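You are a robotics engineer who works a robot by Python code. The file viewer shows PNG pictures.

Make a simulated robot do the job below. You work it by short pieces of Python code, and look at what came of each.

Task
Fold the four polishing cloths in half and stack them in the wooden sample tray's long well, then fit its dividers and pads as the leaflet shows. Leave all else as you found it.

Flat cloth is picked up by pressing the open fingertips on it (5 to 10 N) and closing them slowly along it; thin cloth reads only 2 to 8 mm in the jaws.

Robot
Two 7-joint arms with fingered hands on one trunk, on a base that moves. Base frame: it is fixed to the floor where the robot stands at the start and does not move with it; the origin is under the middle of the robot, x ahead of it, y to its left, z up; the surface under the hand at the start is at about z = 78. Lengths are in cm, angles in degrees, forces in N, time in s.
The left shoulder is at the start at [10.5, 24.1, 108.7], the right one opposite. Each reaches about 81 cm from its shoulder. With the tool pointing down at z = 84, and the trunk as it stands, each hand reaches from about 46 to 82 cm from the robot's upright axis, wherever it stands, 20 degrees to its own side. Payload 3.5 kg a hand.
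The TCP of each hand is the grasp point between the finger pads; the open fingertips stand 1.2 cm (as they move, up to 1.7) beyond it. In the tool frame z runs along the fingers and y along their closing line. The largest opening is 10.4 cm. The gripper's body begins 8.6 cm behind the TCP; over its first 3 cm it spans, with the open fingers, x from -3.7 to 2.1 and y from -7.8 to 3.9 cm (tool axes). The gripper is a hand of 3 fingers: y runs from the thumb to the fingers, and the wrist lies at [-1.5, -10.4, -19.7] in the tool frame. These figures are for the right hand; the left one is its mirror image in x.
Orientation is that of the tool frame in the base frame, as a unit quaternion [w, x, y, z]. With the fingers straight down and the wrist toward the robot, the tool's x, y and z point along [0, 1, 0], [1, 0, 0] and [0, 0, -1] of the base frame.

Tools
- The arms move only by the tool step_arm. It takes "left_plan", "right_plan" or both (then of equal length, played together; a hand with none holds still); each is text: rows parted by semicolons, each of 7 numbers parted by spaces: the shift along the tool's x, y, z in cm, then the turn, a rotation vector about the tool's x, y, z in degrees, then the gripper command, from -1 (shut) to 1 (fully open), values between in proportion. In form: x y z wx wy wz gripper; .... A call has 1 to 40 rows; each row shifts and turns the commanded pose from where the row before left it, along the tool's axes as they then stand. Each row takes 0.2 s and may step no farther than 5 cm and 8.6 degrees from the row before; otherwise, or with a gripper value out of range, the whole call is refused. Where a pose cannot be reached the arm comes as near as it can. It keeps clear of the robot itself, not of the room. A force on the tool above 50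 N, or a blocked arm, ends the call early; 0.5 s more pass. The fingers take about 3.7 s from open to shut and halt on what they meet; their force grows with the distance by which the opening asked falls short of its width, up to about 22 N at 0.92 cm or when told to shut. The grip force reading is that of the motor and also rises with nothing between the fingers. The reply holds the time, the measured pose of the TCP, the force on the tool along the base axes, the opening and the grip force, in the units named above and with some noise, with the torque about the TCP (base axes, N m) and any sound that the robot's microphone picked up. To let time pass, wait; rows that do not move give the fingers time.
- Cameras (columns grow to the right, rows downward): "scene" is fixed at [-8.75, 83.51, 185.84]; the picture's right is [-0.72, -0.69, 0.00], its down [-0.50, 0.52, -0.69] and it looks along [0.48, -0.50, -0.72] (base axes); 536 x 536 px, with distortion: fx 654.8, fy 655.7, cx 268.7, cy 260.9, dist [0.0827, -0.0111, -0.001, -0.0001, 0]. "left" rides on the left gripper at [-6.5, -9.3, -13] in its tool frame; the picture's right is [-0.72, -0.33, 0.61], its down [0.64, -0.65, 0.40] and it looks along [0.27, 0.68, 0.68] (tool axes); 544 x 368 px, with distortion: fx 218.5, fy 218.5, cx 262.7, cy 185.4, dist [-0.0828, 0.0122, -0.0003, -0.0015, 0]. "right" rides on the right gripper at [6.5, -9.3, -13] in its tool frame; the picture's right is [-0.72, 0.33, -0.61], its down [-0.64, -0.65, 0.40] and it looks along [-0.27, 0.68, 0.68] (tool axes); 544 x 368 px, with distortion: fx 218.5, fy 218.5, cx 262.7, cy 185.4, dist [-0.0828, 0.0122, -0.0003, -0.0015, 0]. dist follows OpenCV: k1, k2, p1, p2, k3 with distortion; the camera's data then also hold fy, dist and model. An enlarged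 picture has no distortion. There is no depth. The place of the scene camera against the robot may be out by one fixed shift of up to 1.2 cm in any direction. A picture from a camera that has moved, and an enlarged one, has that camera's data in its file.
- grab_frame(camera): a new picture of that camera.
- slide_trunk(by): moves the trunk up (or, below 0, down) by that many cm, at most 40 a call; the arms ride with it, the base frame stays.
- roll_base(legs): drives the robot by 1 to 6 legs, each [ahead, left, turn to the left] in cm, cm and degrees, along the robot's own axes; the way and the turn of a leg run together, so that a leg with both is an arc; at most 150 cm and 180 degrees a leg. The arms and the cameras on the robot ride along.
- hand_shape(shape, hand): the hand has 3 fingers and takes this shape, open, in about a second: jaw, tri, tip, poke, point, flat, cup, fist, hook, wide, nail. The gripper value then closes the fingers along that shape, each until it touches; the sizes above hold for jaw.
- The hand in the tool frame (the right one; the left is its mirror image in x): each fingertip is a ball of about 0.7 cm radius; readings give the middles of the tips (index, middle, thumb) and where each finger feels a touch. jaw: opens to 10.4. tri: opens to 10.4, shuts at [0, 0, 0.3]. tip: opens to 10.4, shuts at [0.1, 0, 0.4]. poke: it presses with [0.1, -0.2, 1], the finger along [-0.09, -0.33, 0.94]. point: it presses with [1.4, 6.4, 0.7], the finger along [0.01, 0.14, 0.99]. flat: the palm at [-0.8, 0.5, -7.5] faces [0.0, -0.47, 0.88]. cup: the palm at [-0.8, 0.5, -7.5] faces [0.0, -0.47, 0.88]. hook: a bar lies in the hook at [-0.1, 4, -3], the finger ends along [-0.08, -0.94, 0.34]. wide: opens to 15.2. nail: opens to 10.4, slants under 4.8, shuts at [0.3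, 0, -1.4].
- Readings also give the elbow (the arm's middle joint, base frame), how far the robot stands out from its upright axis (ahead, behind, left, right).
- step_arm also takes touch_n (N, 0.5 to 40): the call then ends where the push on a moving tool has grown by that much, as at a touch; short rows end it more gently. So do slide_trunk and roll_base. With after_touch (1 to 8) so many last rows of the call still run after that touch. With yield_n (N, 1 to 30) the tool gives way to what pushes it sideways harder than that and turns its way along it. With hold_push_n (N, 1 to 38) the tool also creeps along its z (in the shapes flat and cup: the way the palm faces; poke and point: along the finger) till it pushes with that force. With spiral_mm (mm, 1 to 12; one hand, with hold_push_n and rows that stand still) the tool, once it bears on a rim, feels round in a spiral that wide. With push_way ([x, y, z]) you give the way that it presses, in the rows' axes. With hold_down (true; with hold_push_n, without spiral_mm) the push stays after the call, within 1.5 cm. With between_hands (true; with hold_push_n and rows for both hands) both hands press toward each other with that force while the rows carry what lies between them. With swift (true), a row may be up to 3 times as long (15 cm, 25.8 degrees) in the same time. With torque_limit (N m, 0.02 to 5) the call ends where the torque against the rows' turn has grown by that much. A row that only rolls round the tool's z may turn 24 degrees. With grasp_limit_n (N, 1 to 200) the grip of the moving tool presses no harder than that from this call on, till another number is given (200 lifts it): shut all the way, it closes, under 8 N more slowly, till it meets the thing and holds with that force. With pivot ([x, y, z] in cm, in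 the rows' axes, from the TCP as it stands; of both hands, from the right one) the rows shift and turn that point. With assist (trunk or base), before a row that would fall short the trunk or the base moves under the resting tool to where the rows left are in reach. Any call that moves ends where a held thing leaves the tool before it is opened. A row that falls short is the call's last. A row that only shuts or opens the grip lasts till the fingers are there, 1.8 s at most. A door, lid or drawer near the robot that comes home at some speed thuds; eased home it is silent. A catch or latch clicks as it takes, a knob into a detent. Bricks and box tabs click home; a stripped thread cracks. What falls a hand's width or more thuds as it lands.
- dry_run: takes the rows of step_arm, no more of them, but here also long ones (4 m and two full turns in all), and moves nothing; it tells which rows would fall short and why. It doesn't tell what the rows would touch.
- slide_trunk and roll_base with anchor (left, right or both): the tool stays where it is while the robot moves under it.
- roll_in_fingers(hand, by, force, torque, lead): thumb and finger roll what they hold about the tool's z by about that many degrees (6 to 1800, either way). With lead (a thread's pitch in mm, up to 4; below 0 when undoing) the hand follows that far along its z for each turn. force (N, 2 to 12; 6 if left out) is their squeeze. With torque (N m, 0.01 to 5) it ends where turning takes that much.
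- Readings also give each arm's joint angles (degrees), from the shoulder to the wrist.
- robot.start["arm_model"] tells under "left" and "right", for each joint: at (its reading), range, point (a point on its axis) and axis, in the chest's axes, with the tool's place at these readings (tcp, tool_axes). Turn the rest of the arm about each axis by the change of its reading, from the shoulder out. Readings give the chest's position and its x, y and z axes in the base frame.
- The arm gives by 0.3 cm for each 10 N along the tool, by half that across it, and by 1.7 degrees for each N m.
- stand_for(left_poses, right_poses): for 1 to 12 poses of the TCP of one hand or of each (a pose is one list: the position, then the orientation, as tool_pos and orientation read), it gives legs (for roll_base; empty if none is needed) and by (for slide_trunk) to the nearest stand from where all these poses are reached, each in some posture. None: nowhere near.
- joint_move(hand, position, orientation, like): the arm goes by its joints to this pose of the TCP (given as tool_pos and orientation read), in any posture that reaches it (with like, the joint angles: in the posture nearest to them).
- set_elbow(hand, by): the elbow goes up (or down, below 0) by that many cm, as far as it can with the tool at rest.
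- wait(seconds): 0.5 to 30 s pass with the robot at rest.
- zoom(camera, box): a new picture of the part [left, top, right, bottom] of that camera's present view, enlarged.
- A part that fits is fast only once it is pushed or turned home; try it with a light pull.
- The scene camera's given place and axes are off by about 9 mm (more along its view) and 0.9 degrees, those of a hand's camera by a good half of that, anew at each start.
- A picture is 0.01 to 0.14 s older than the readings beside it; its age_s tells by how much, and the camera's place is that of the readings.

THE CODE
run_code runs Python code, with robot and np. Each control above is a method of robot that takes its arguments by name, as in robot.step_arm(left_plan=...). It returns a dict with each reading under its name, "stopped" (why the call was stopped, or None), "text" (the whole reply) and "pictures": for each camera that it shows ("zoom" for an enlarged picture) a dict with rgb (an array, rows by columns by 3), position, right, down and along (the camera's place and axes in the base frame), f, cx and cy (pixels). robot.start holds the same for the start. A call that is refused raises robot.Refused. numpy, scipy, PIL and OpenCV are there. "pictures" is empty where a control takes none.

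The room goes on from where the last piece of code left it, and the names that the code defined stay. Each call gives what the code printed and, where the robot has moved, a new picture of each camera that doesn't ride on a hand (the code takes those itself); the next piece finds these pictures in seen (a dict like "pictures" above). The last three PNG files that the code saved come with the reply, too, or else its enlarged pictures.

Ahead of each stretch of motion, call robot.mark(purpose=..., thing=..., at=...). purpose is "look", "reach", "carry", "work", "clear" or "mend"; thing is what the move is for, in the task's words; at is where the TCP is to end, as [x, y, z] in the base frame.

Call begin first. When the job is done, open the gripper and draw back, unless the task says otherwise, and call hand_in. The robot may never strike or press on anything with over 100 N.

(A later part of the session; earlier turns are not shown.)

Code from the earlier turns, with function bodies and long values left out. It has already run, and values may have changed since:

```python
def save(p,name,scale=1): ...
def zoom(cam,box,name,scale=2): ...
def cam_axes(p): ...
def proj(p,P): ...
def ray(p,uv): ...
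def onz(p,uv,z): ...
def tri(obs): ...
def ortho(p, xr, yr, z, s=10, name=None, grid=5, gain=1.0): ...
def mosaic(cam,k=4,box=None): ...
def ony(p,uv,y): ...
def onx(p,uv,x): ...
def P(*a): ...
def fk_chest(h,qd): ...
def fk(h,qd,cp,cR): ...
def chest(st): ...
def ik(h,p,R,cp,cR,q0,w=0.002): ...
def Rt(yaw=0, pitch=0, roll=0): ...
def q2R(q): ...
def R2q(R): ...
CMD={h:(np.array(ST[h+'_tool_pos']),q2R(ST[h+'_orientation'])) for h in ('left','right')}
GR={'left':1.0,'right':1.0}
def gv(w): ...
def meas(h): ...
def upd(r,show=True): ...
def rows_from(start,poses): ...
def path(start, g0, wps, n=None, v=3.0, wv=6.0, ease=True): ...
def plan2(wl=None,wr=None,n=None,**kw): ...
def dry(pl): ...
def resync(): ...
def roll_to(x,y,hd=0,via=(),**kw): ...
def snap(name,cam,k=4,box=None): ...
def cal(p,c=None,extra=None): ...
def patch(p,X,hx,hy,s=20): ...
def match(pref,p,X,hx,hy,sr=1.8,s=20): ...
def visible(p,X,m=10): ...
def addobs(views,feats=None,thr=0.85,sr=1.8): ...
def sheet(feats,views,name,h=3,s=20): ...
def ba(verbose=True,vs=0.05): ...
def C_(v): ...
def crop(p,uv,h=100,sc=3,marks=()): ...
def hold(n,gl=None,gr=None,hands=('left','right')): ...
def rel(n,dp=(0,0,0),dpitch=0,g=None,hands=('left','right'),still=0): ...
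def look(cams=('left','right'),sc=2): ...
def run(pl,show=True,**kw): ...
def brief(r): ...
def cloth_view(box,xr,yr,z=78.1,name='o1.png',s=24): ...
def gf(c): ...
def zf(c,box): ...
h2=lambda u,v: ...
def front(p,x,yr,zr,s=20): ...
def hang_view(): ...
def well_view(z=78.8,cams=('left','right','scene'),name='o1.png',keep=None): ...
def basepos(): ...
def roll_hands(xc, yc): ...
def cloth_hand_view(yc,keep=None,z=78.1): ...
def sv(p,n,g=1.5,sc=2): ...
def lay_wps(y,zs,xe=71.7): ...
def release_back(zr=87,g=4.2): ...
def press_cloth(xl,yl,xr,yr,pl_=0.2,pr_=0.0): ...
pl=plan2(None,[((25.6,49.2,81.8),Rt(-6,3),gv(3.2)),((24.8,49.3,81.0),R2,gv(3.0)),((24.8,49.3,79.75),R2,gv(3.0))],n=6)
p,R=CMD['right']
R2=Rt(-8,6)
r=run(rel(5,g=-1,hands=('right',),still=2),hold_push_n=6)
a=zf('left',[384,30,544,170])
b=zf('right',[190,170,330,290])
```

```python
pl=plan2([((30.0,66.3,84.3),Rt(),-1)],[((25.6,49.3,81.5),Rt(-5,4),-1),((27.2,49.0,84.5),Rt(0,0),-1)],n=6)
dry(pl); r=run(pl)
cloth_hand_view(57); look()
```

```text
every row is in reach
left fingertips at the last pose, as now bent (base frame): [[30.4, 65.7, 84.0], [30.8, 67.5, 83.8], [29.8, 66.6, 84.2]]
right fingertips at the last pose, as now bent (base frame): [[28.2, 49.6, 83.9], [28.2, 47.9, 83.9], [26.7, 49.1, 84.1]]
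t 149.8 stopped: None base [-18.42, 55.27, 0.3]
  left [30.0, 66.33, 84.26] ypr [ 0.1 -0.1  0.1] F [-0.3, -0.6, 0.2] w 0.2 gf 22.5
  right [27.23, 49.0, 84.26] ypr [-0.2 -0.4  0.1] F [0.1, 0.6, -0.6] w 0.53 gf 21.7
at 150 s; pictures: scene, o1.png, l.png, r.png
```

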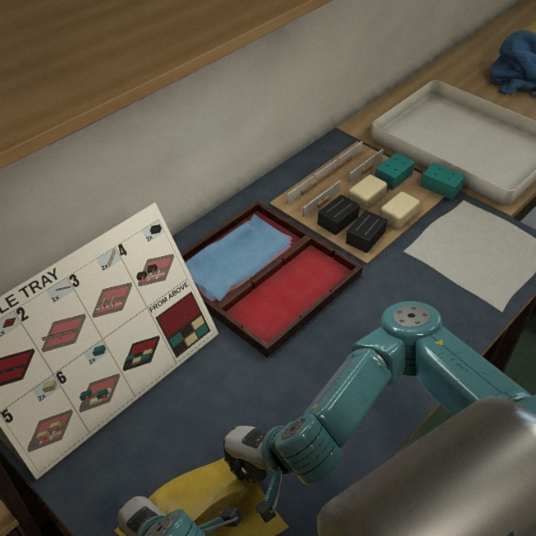

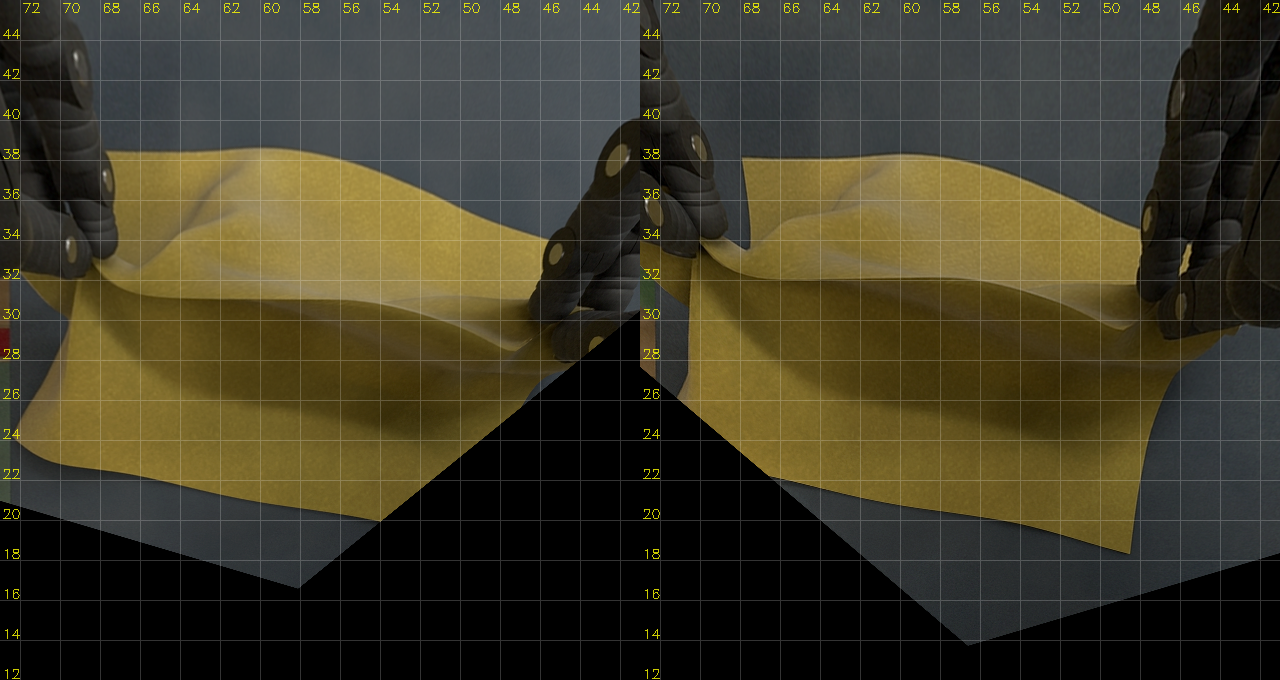

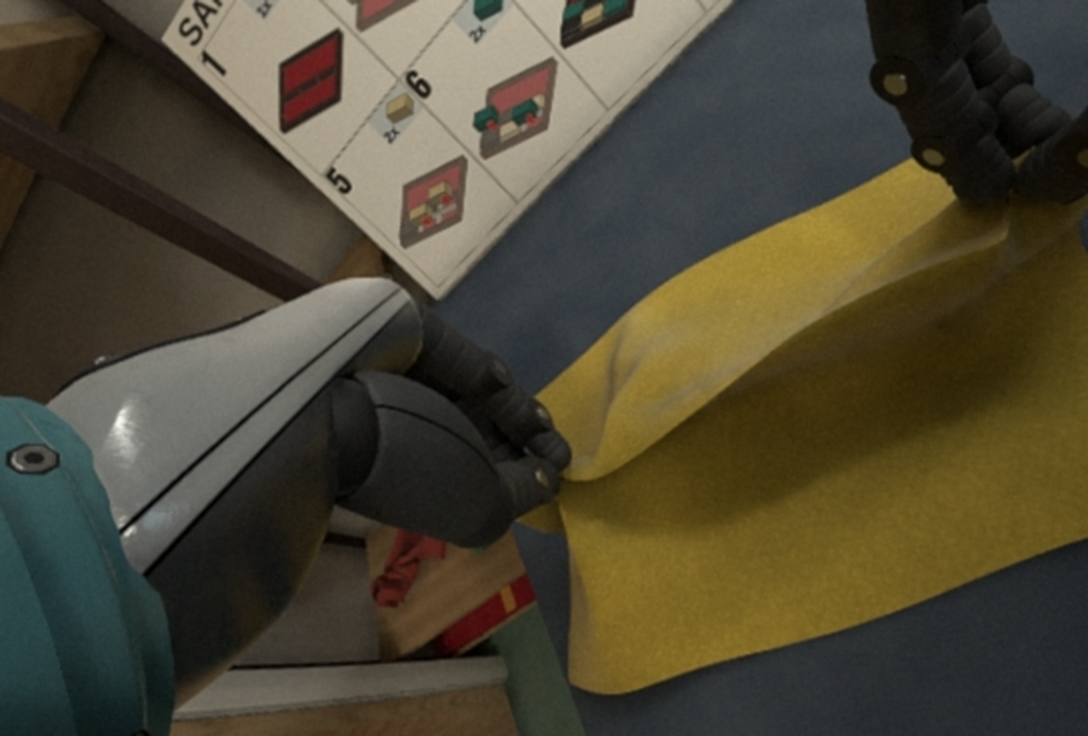

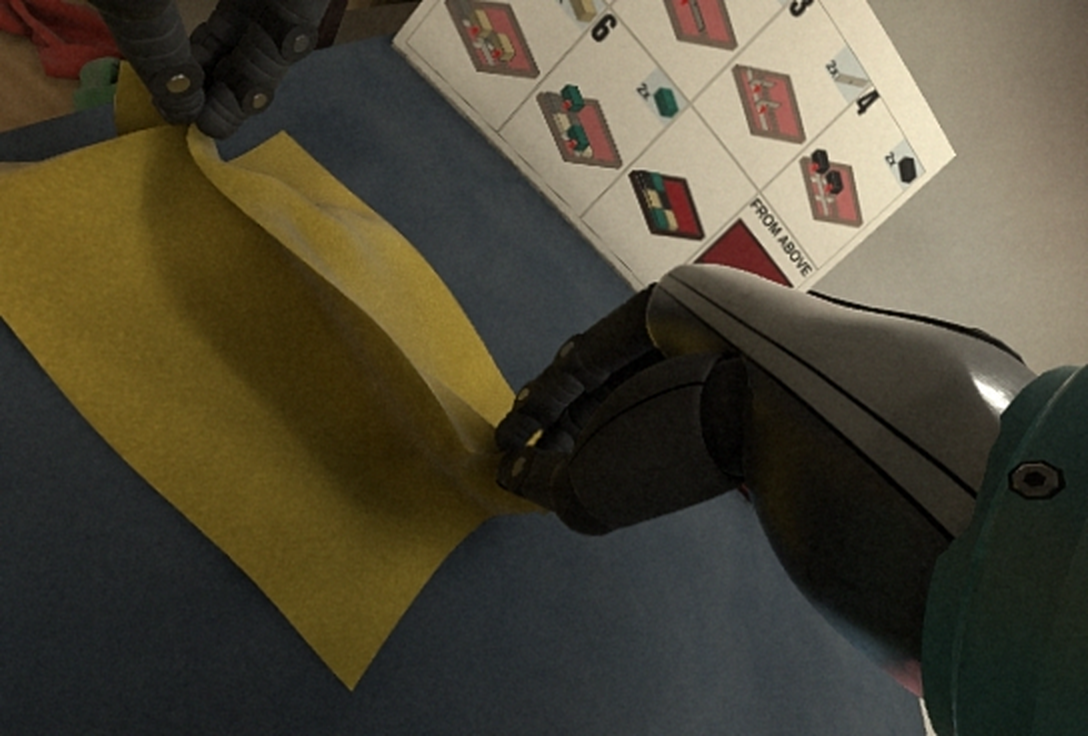

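```python
robot.mark(purpose='work',thing='yellow polishing cloth',at=[30,66.3,96])
b=basepos()
pl=plan2([((30.0,66.35,96),Rt(0),-1)],[((30.0,48.9,96),Rt(5),-1)],n=10)
d=dry(pl); r=run(pl)
look()
```

```text
every row is in reach
left fingertips at the last pose, as now bent (base frame): [[30.4, 65.8, 95.8], [30.9, 67.6, 95.6], [29.8, 66.7, 96.0]]
right fingertips at the last pose, as now bent (base frame): [[30.7, 49.6, 95.6], [30.9, 47.9, 95.7], [29.6, 48.8, 95.8]]
t 152.2 stopped: None base [-18.42, 55.27, 0.3]
  left [30.09, 66.42, 95.93] ypr [ 0.1 -0.1  0.1] F [0.2, -0.4, 0.0] w 0.2 gf 21.8
  right [29.97, 48.89, 95.93] ypr [ 5.1  0.1 -0.3] F [-0.5, 0.5, -0.2] w 0.53 gf 22.4
at 153 s; pictures: scene, l.png, r.png
```

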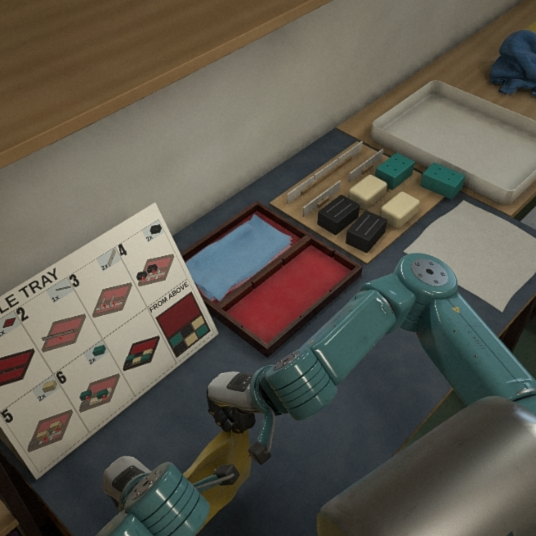

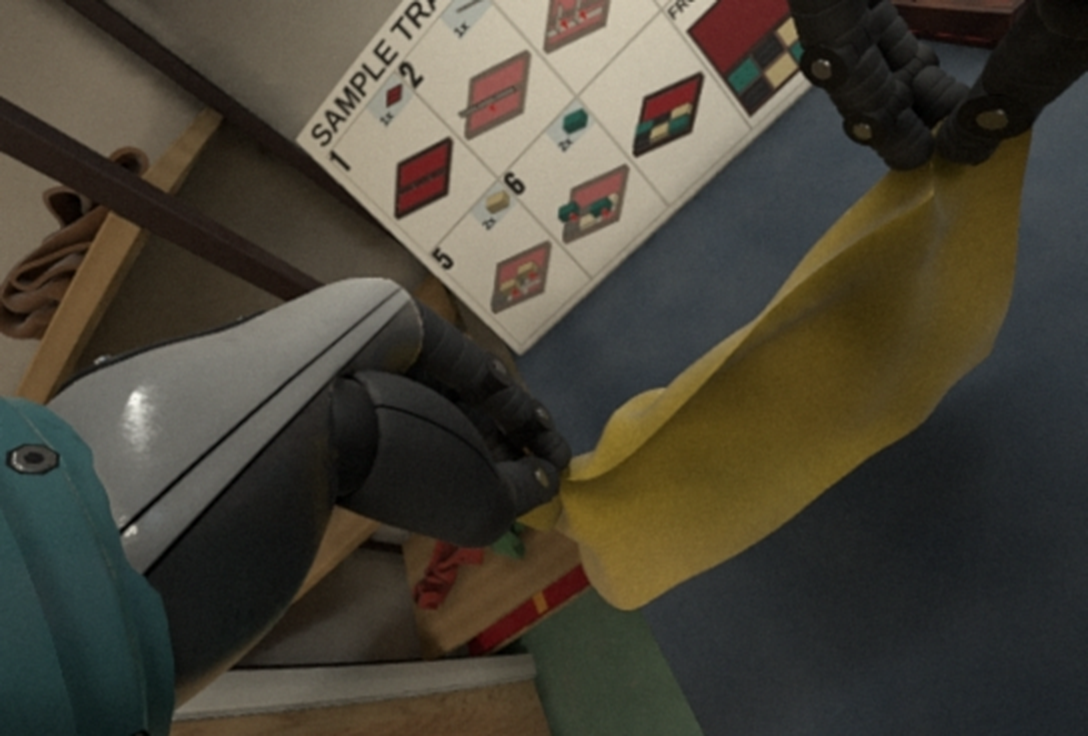

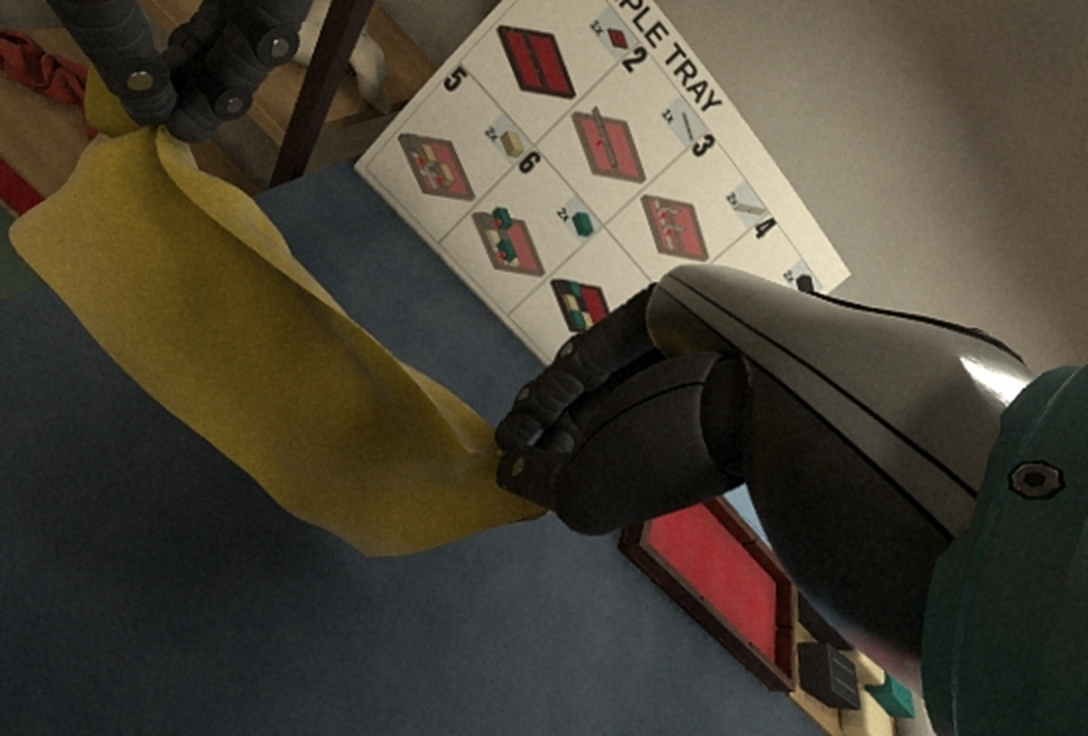

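```python
robot.mark(purpose='carry',thing='yellow polishing cloth',at=[71.7,21.2,81.6])
r=roll_hands(45.6,12.5)
pL,pR=gf('left'),gf('right'); pZ=zf('scene',[220,210,400,390])
sv(pL,'l.png',1.3);sv(pR,'r.png',1.3);sv(pZ,'z1.png',1.3)
```

```text
t 155.9 stopped: None base [-2.65, 8.57, 0.0]
  left [46.2, 19.61, 95.93] ypr [-0.2 -0.1  0.1] F [-0.1, -0.9, 0.2] w 0.2 gf 21.6
  right [46.0, 2.08, 95.91] ypr [ 4.8  0.2 -0.3] F [0.2, 1.0, -0.5] w 0.53 gf 21.5
at 156 s; pictures: scene, l.png, r.png, z1.png
```

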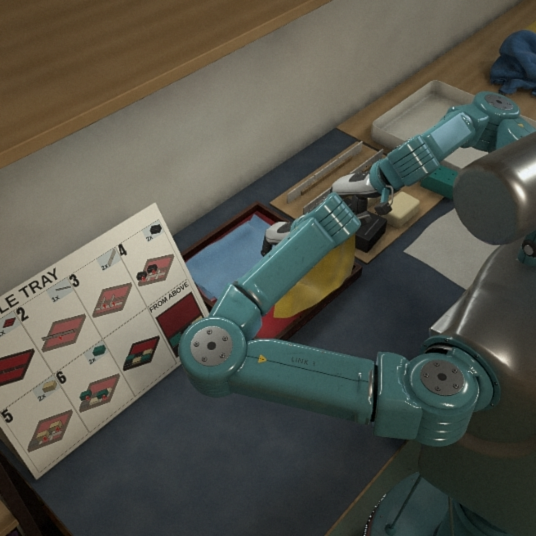

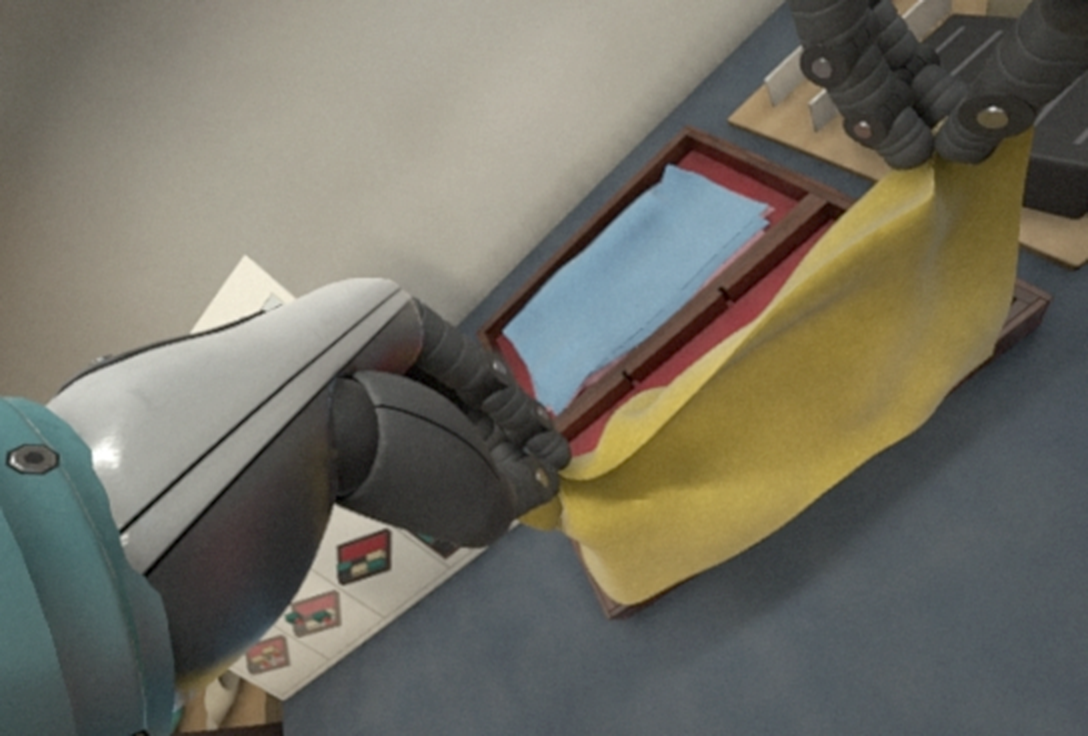

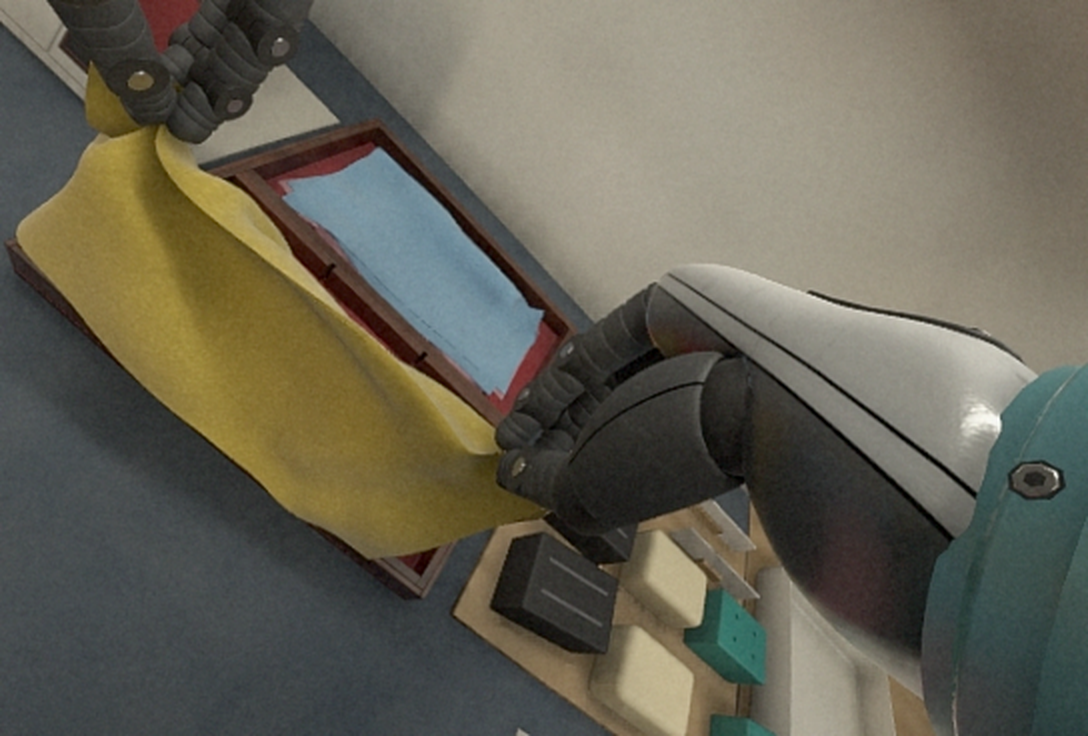

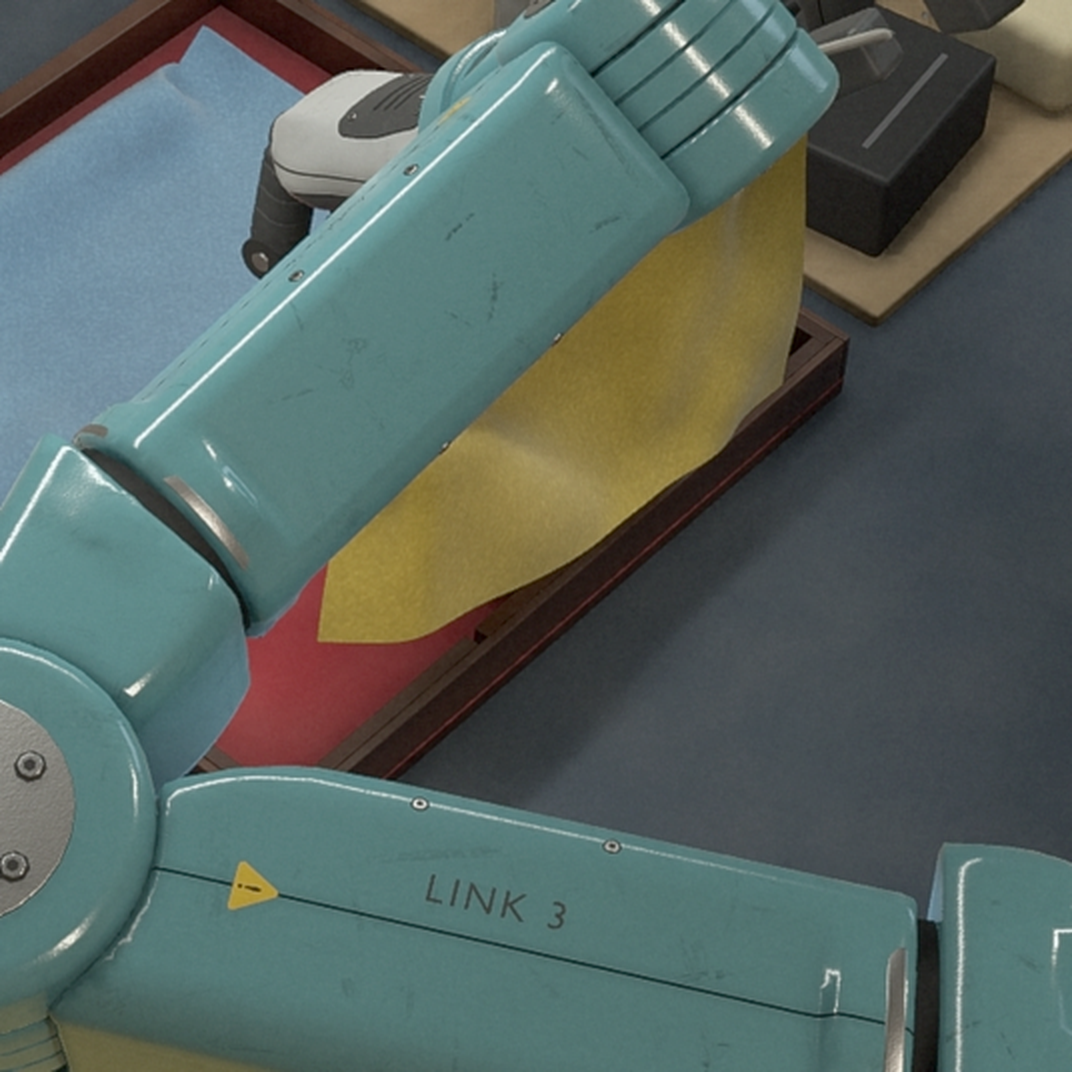

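```python
for k,o,h in (('near right',[(pL,h2(992,353)),(pR,h2(372,558)),(pZ,h2(783,382))],'right'),('bulge',[(pL,h2(925,420)),(pR,h2(280,505)),(pZ,h2(720,452))],'right'),('left round',[(pL,h2(625,603)),(pR,h2(18,235))],'left')):
    X,e=tri(o); d=X-meas(h)[0]; print(k,X,e,d,np.linalg.norm(d).round(1))
print([ (onz(pZ,h2(319,641),z)-meas('left')[0]) for z in (83,84,85,86)])
```

```text
near right [43.35  1.3  82.45] [0.07, 0.04, 0.04] [ -2.65  -0.78 -13.46] 13.7
bulge [42.08  6.8  84.4 ] [0.47, 0.34, 0.21] [ -3.92   4.72 -11.51] 13.0
left round [42.62 22.83 86.82] [0.08, 0.08] [-3.58  3.22 -9.11] 10.3
[array([  0.61,   2.09, -12.93]), array([  0.05,   2.69, -11.93]), array([ -0.51,   3.3 , -10.93]), array([-1.07,  3.91, -9.93])]
at 156 s; pictures: none, as the robot has not moved
```

```python
def lay_wps(y,zs,xe,ze,yaw=0):
    dz=zs-79.1; dx=xe-71.7
    return [((52,y,96.3+dz),Rt(yaw,0),-1),((58+dx,y,94.9+dz),Rt(yaw,0),-1),((62+dx,y,91.0+dz),Rt(yaw,1),-1),((66+dx,y,86.9+dz),Rt(yaw,2),-1),((69.3+dx,y,83.7+dz),Rt(yaw,3),-1),((xe,y,ze),Rt(yaw,4),-1)]
pl=plan2(lay_wps(20.8,79.7,71.3,82.2),lay_wps(3.32,79.7,72.0,82.2,5),v=1.6)
print(len(pl['left'])); d=dry(pl)
if 'every row' in d['text']:
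    r=run(pl); well_view(79.8); look()
```

```text
26
every row is in reach
left fingertips at the last pose, as now bent (base frame): [[71.7, 20.2, 82.0], [72.1, 22.0, 81.8], [71.1, 21.1, 82.2]]
right fingertips at the last pose, as now bent (base frame): [[72.7, 4.0, 82.0], [73.0, 2.3, 82.1], [71.6, 3.2, 82.1]]
t 162.3 stopped: None base [-2.64, 8.53, 0.0]
  left [71.3, 20.77, 82.18] ypr [-0.1  3.7  0. ] F [-0.5, -0.6, 0.7] w 0.2 gf 21.7
  right [71.98, 3.29, 82.24] ypr [ 5.   3.9 -0.3] F [-0.6, 0.5, 0.4] w 0.53 gf 21.6
at 162 s; pictures: scene, o1.png, l.png, r.png
```

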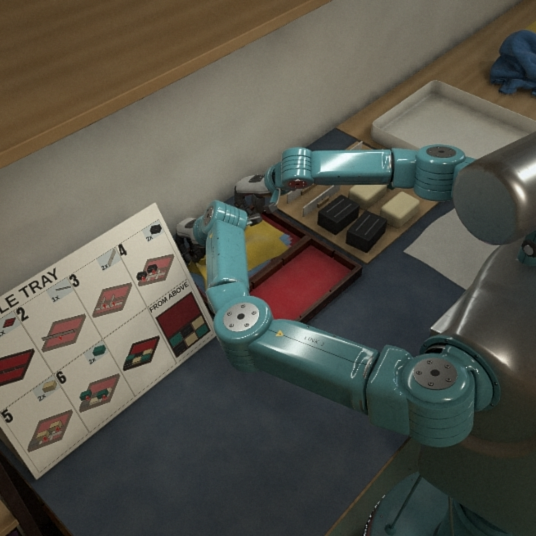

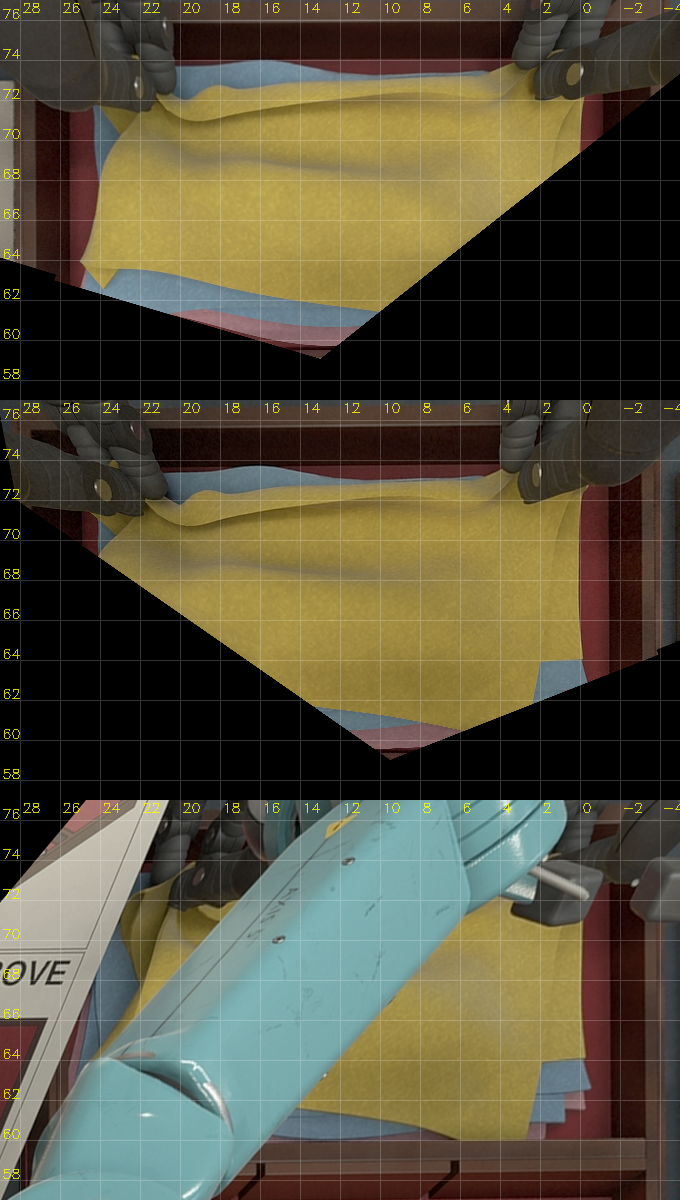

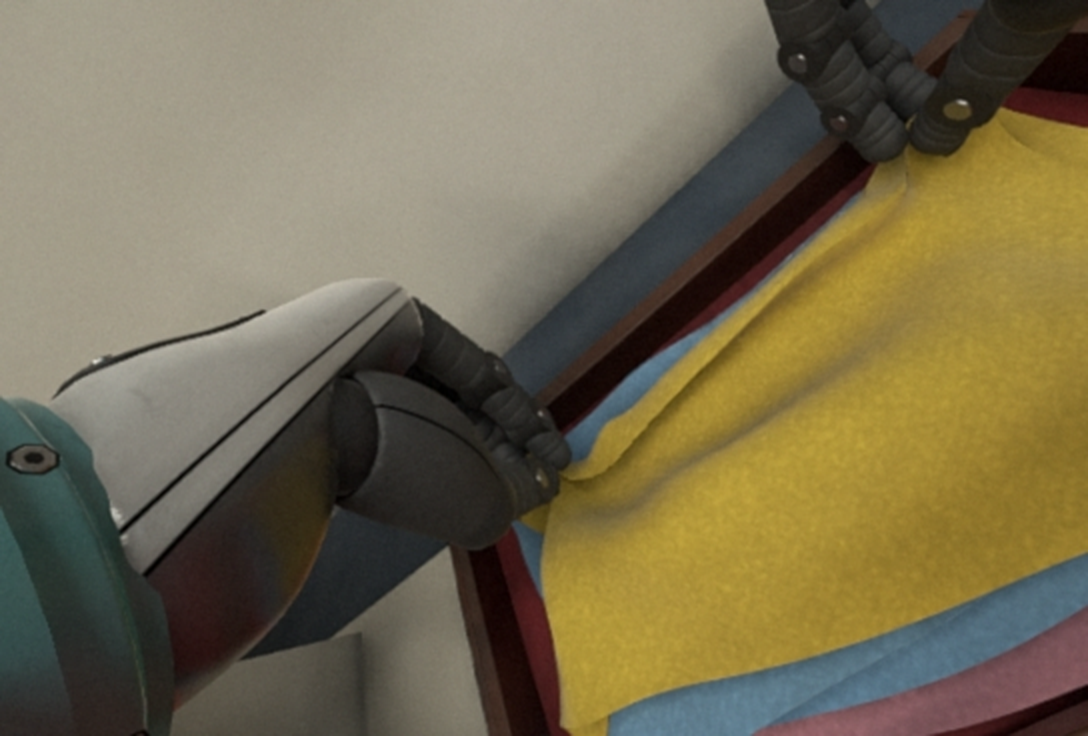

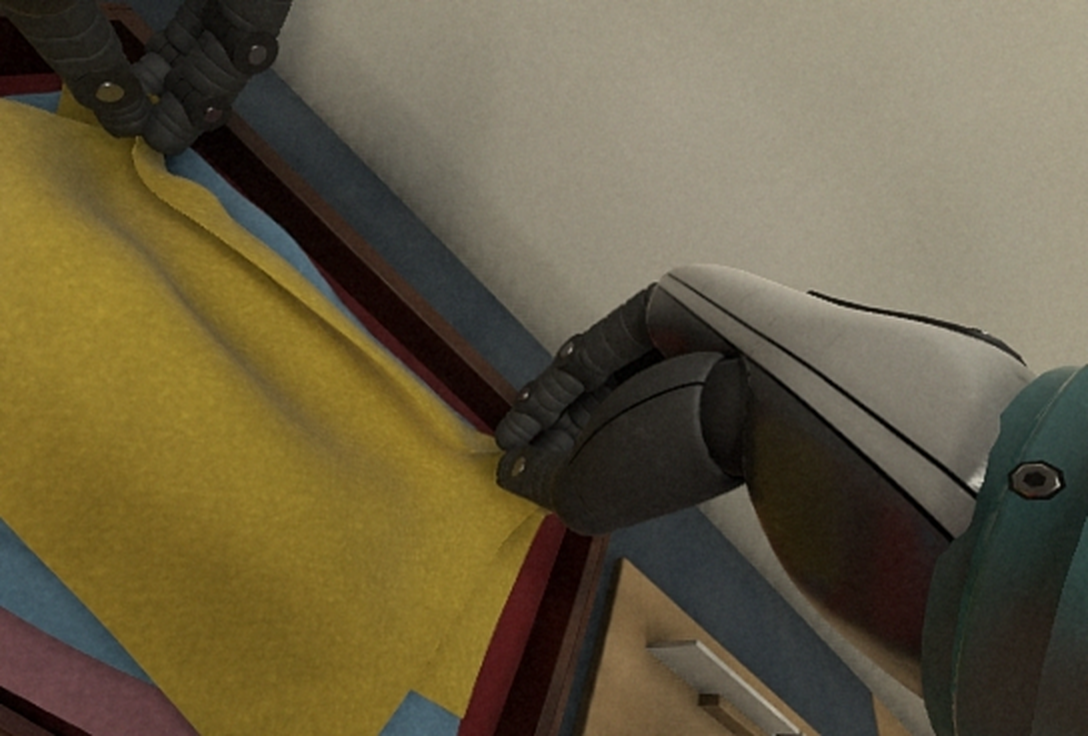

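```python
robot.mark(purpose='mend',thing='yellow polishing cloth',at=[68.8,20.9,82.0])
pl=plan2([((69.0,20.9,82.0),Rt(0,2),-1)],[((68.6,3.45,82.0),Rt(4,2),-1)],n=8)
r=run(pl); well_view(79.8); look()
```

```text
t 164.3 stopped: None base [-2.64, 8.53, 0.0]
  left [69.05, 20.88, 82.01] ypr [0.  1.8 0. ] F [0.3, -0.5, 0.6] w 0.2 gf 22.4
  right [68.62, 3.39, 82.05] ypr [ 3.9  2.3 -0.3] F [0.1, 0.2, 0.2] w 0.53 gf 22.0
at 164 s; pictures: scene, o1.png, l.png, r.png
```

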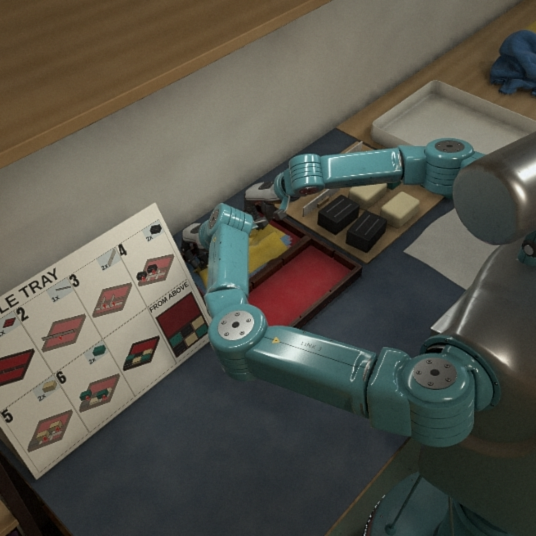

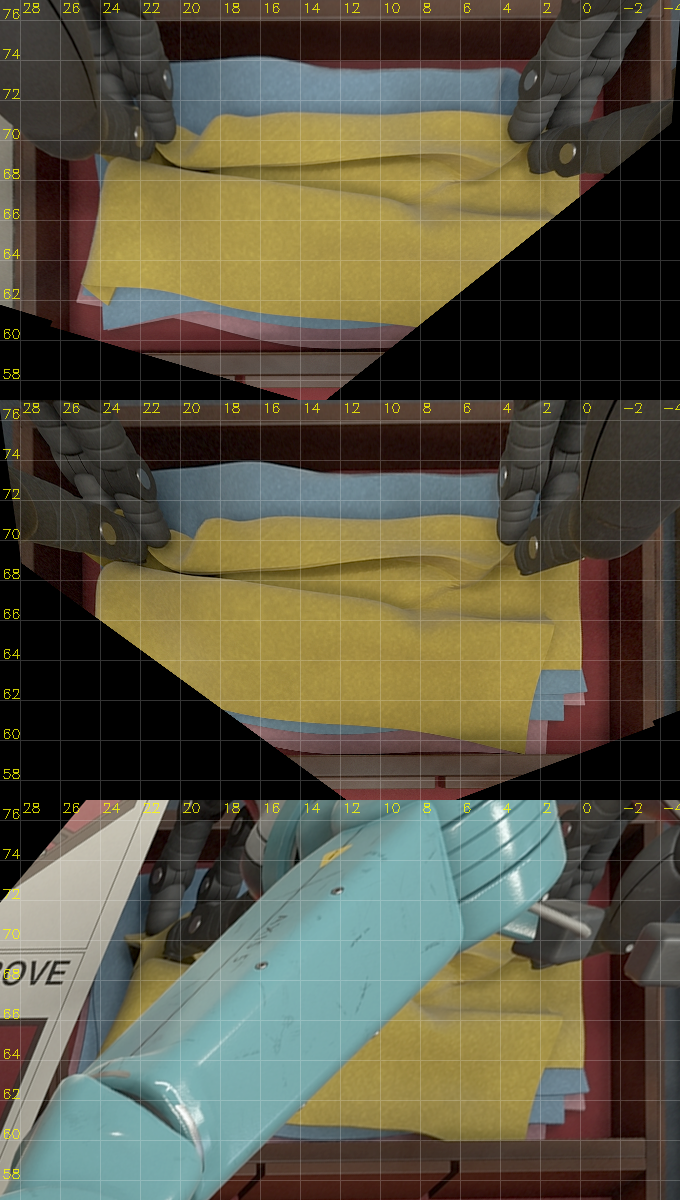

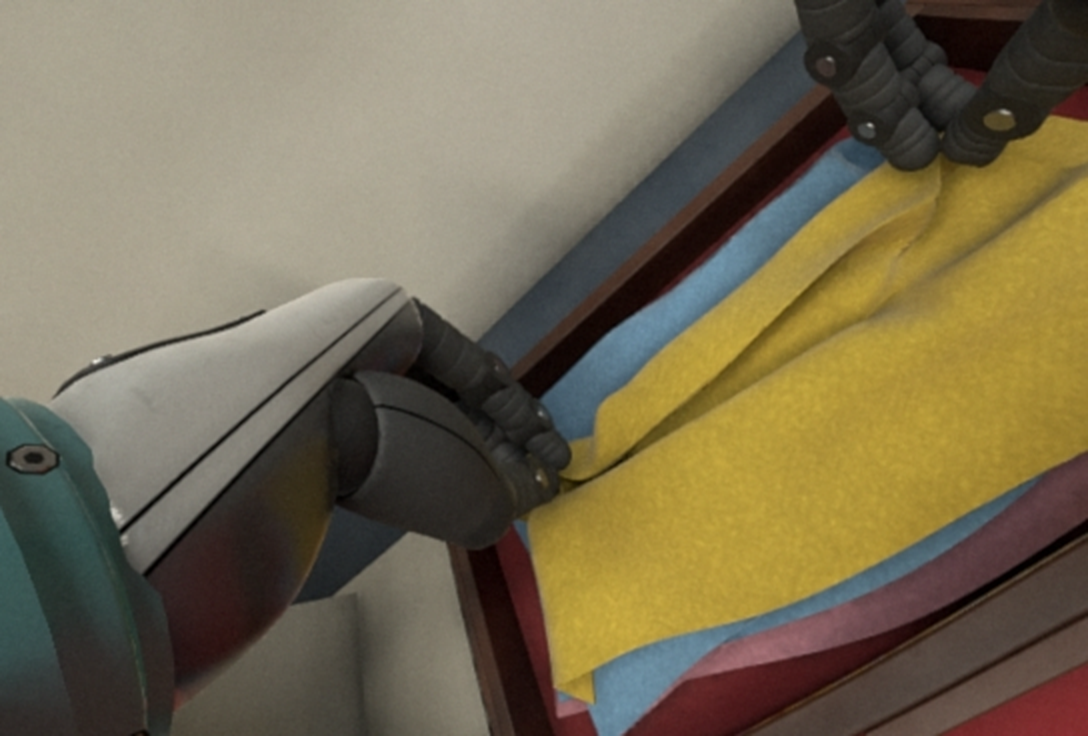

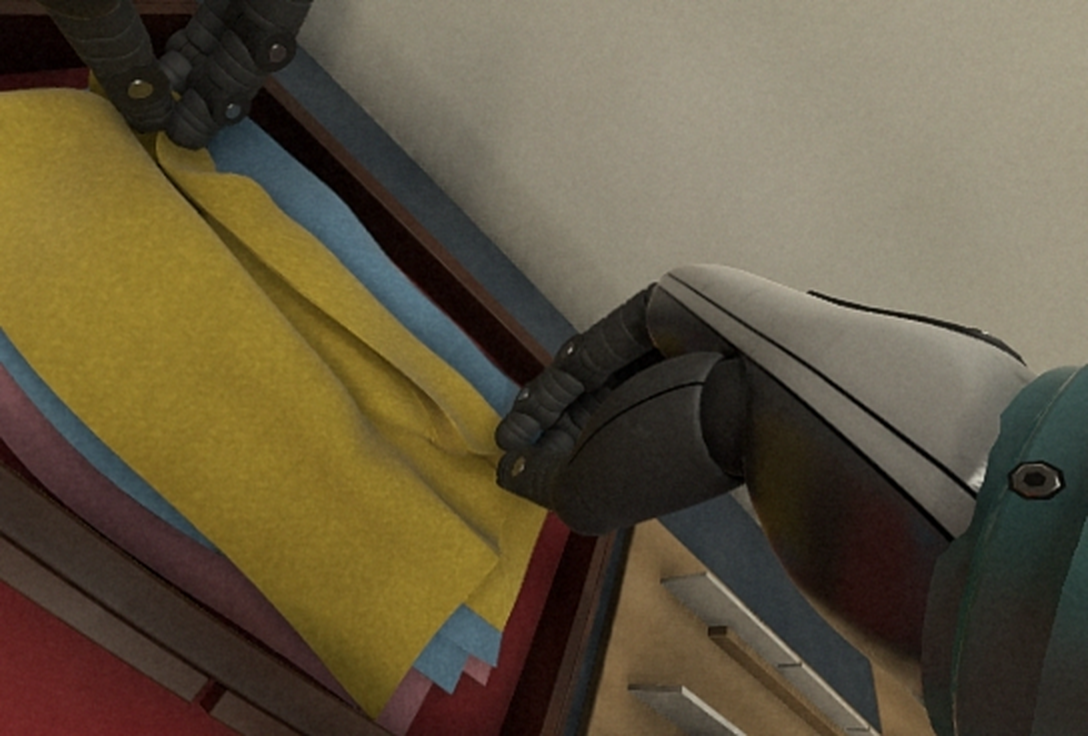

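```python
robot.mark(purpose='mend',thing='yellow polishing cloth',at=[46,20.9,96.5])
b=basepos()
def up(y,yaw): return [((68.6,y,85.5),Rt(yaw,0),-1),((65.5,y,90.5),Rt(yaw,0),-1),((62.5,y,95),Rt(yaw,0),-1),((56,y,97),Rt(yaw,0),-1),((b[0]+49,y,97),Rt(yaw,0),-1)]
pl=plan2(up(20.85,0),up(3.4,4),v=2.2)
r=run(pl)
pL,pR=gf('left'),gf('right'); pZ=zf('scene',[180,190,400,410])
sv(pL,'l.png',1.3);sv(pR,'r.png',1.3);sv(pZ,'z1.png',1.3)
```

```text
t 168.5 stopped: None base [-2.64, 8.53, 0.0]
  left [46.59, 20.84, 96.97] ypr [-0.2 -0.2 -0. ] F [0.2, -0.8, 0.3] w 0.2 gf 22.2
  right [46.53, 3.34, 96.96] ypr [ 3.8  0.2 -0. ] F [0.1, 0.3, -0.4] w 0.53 gf 22.2
at 169 s; pictures: scene, l.png, r.png, z1.png
```

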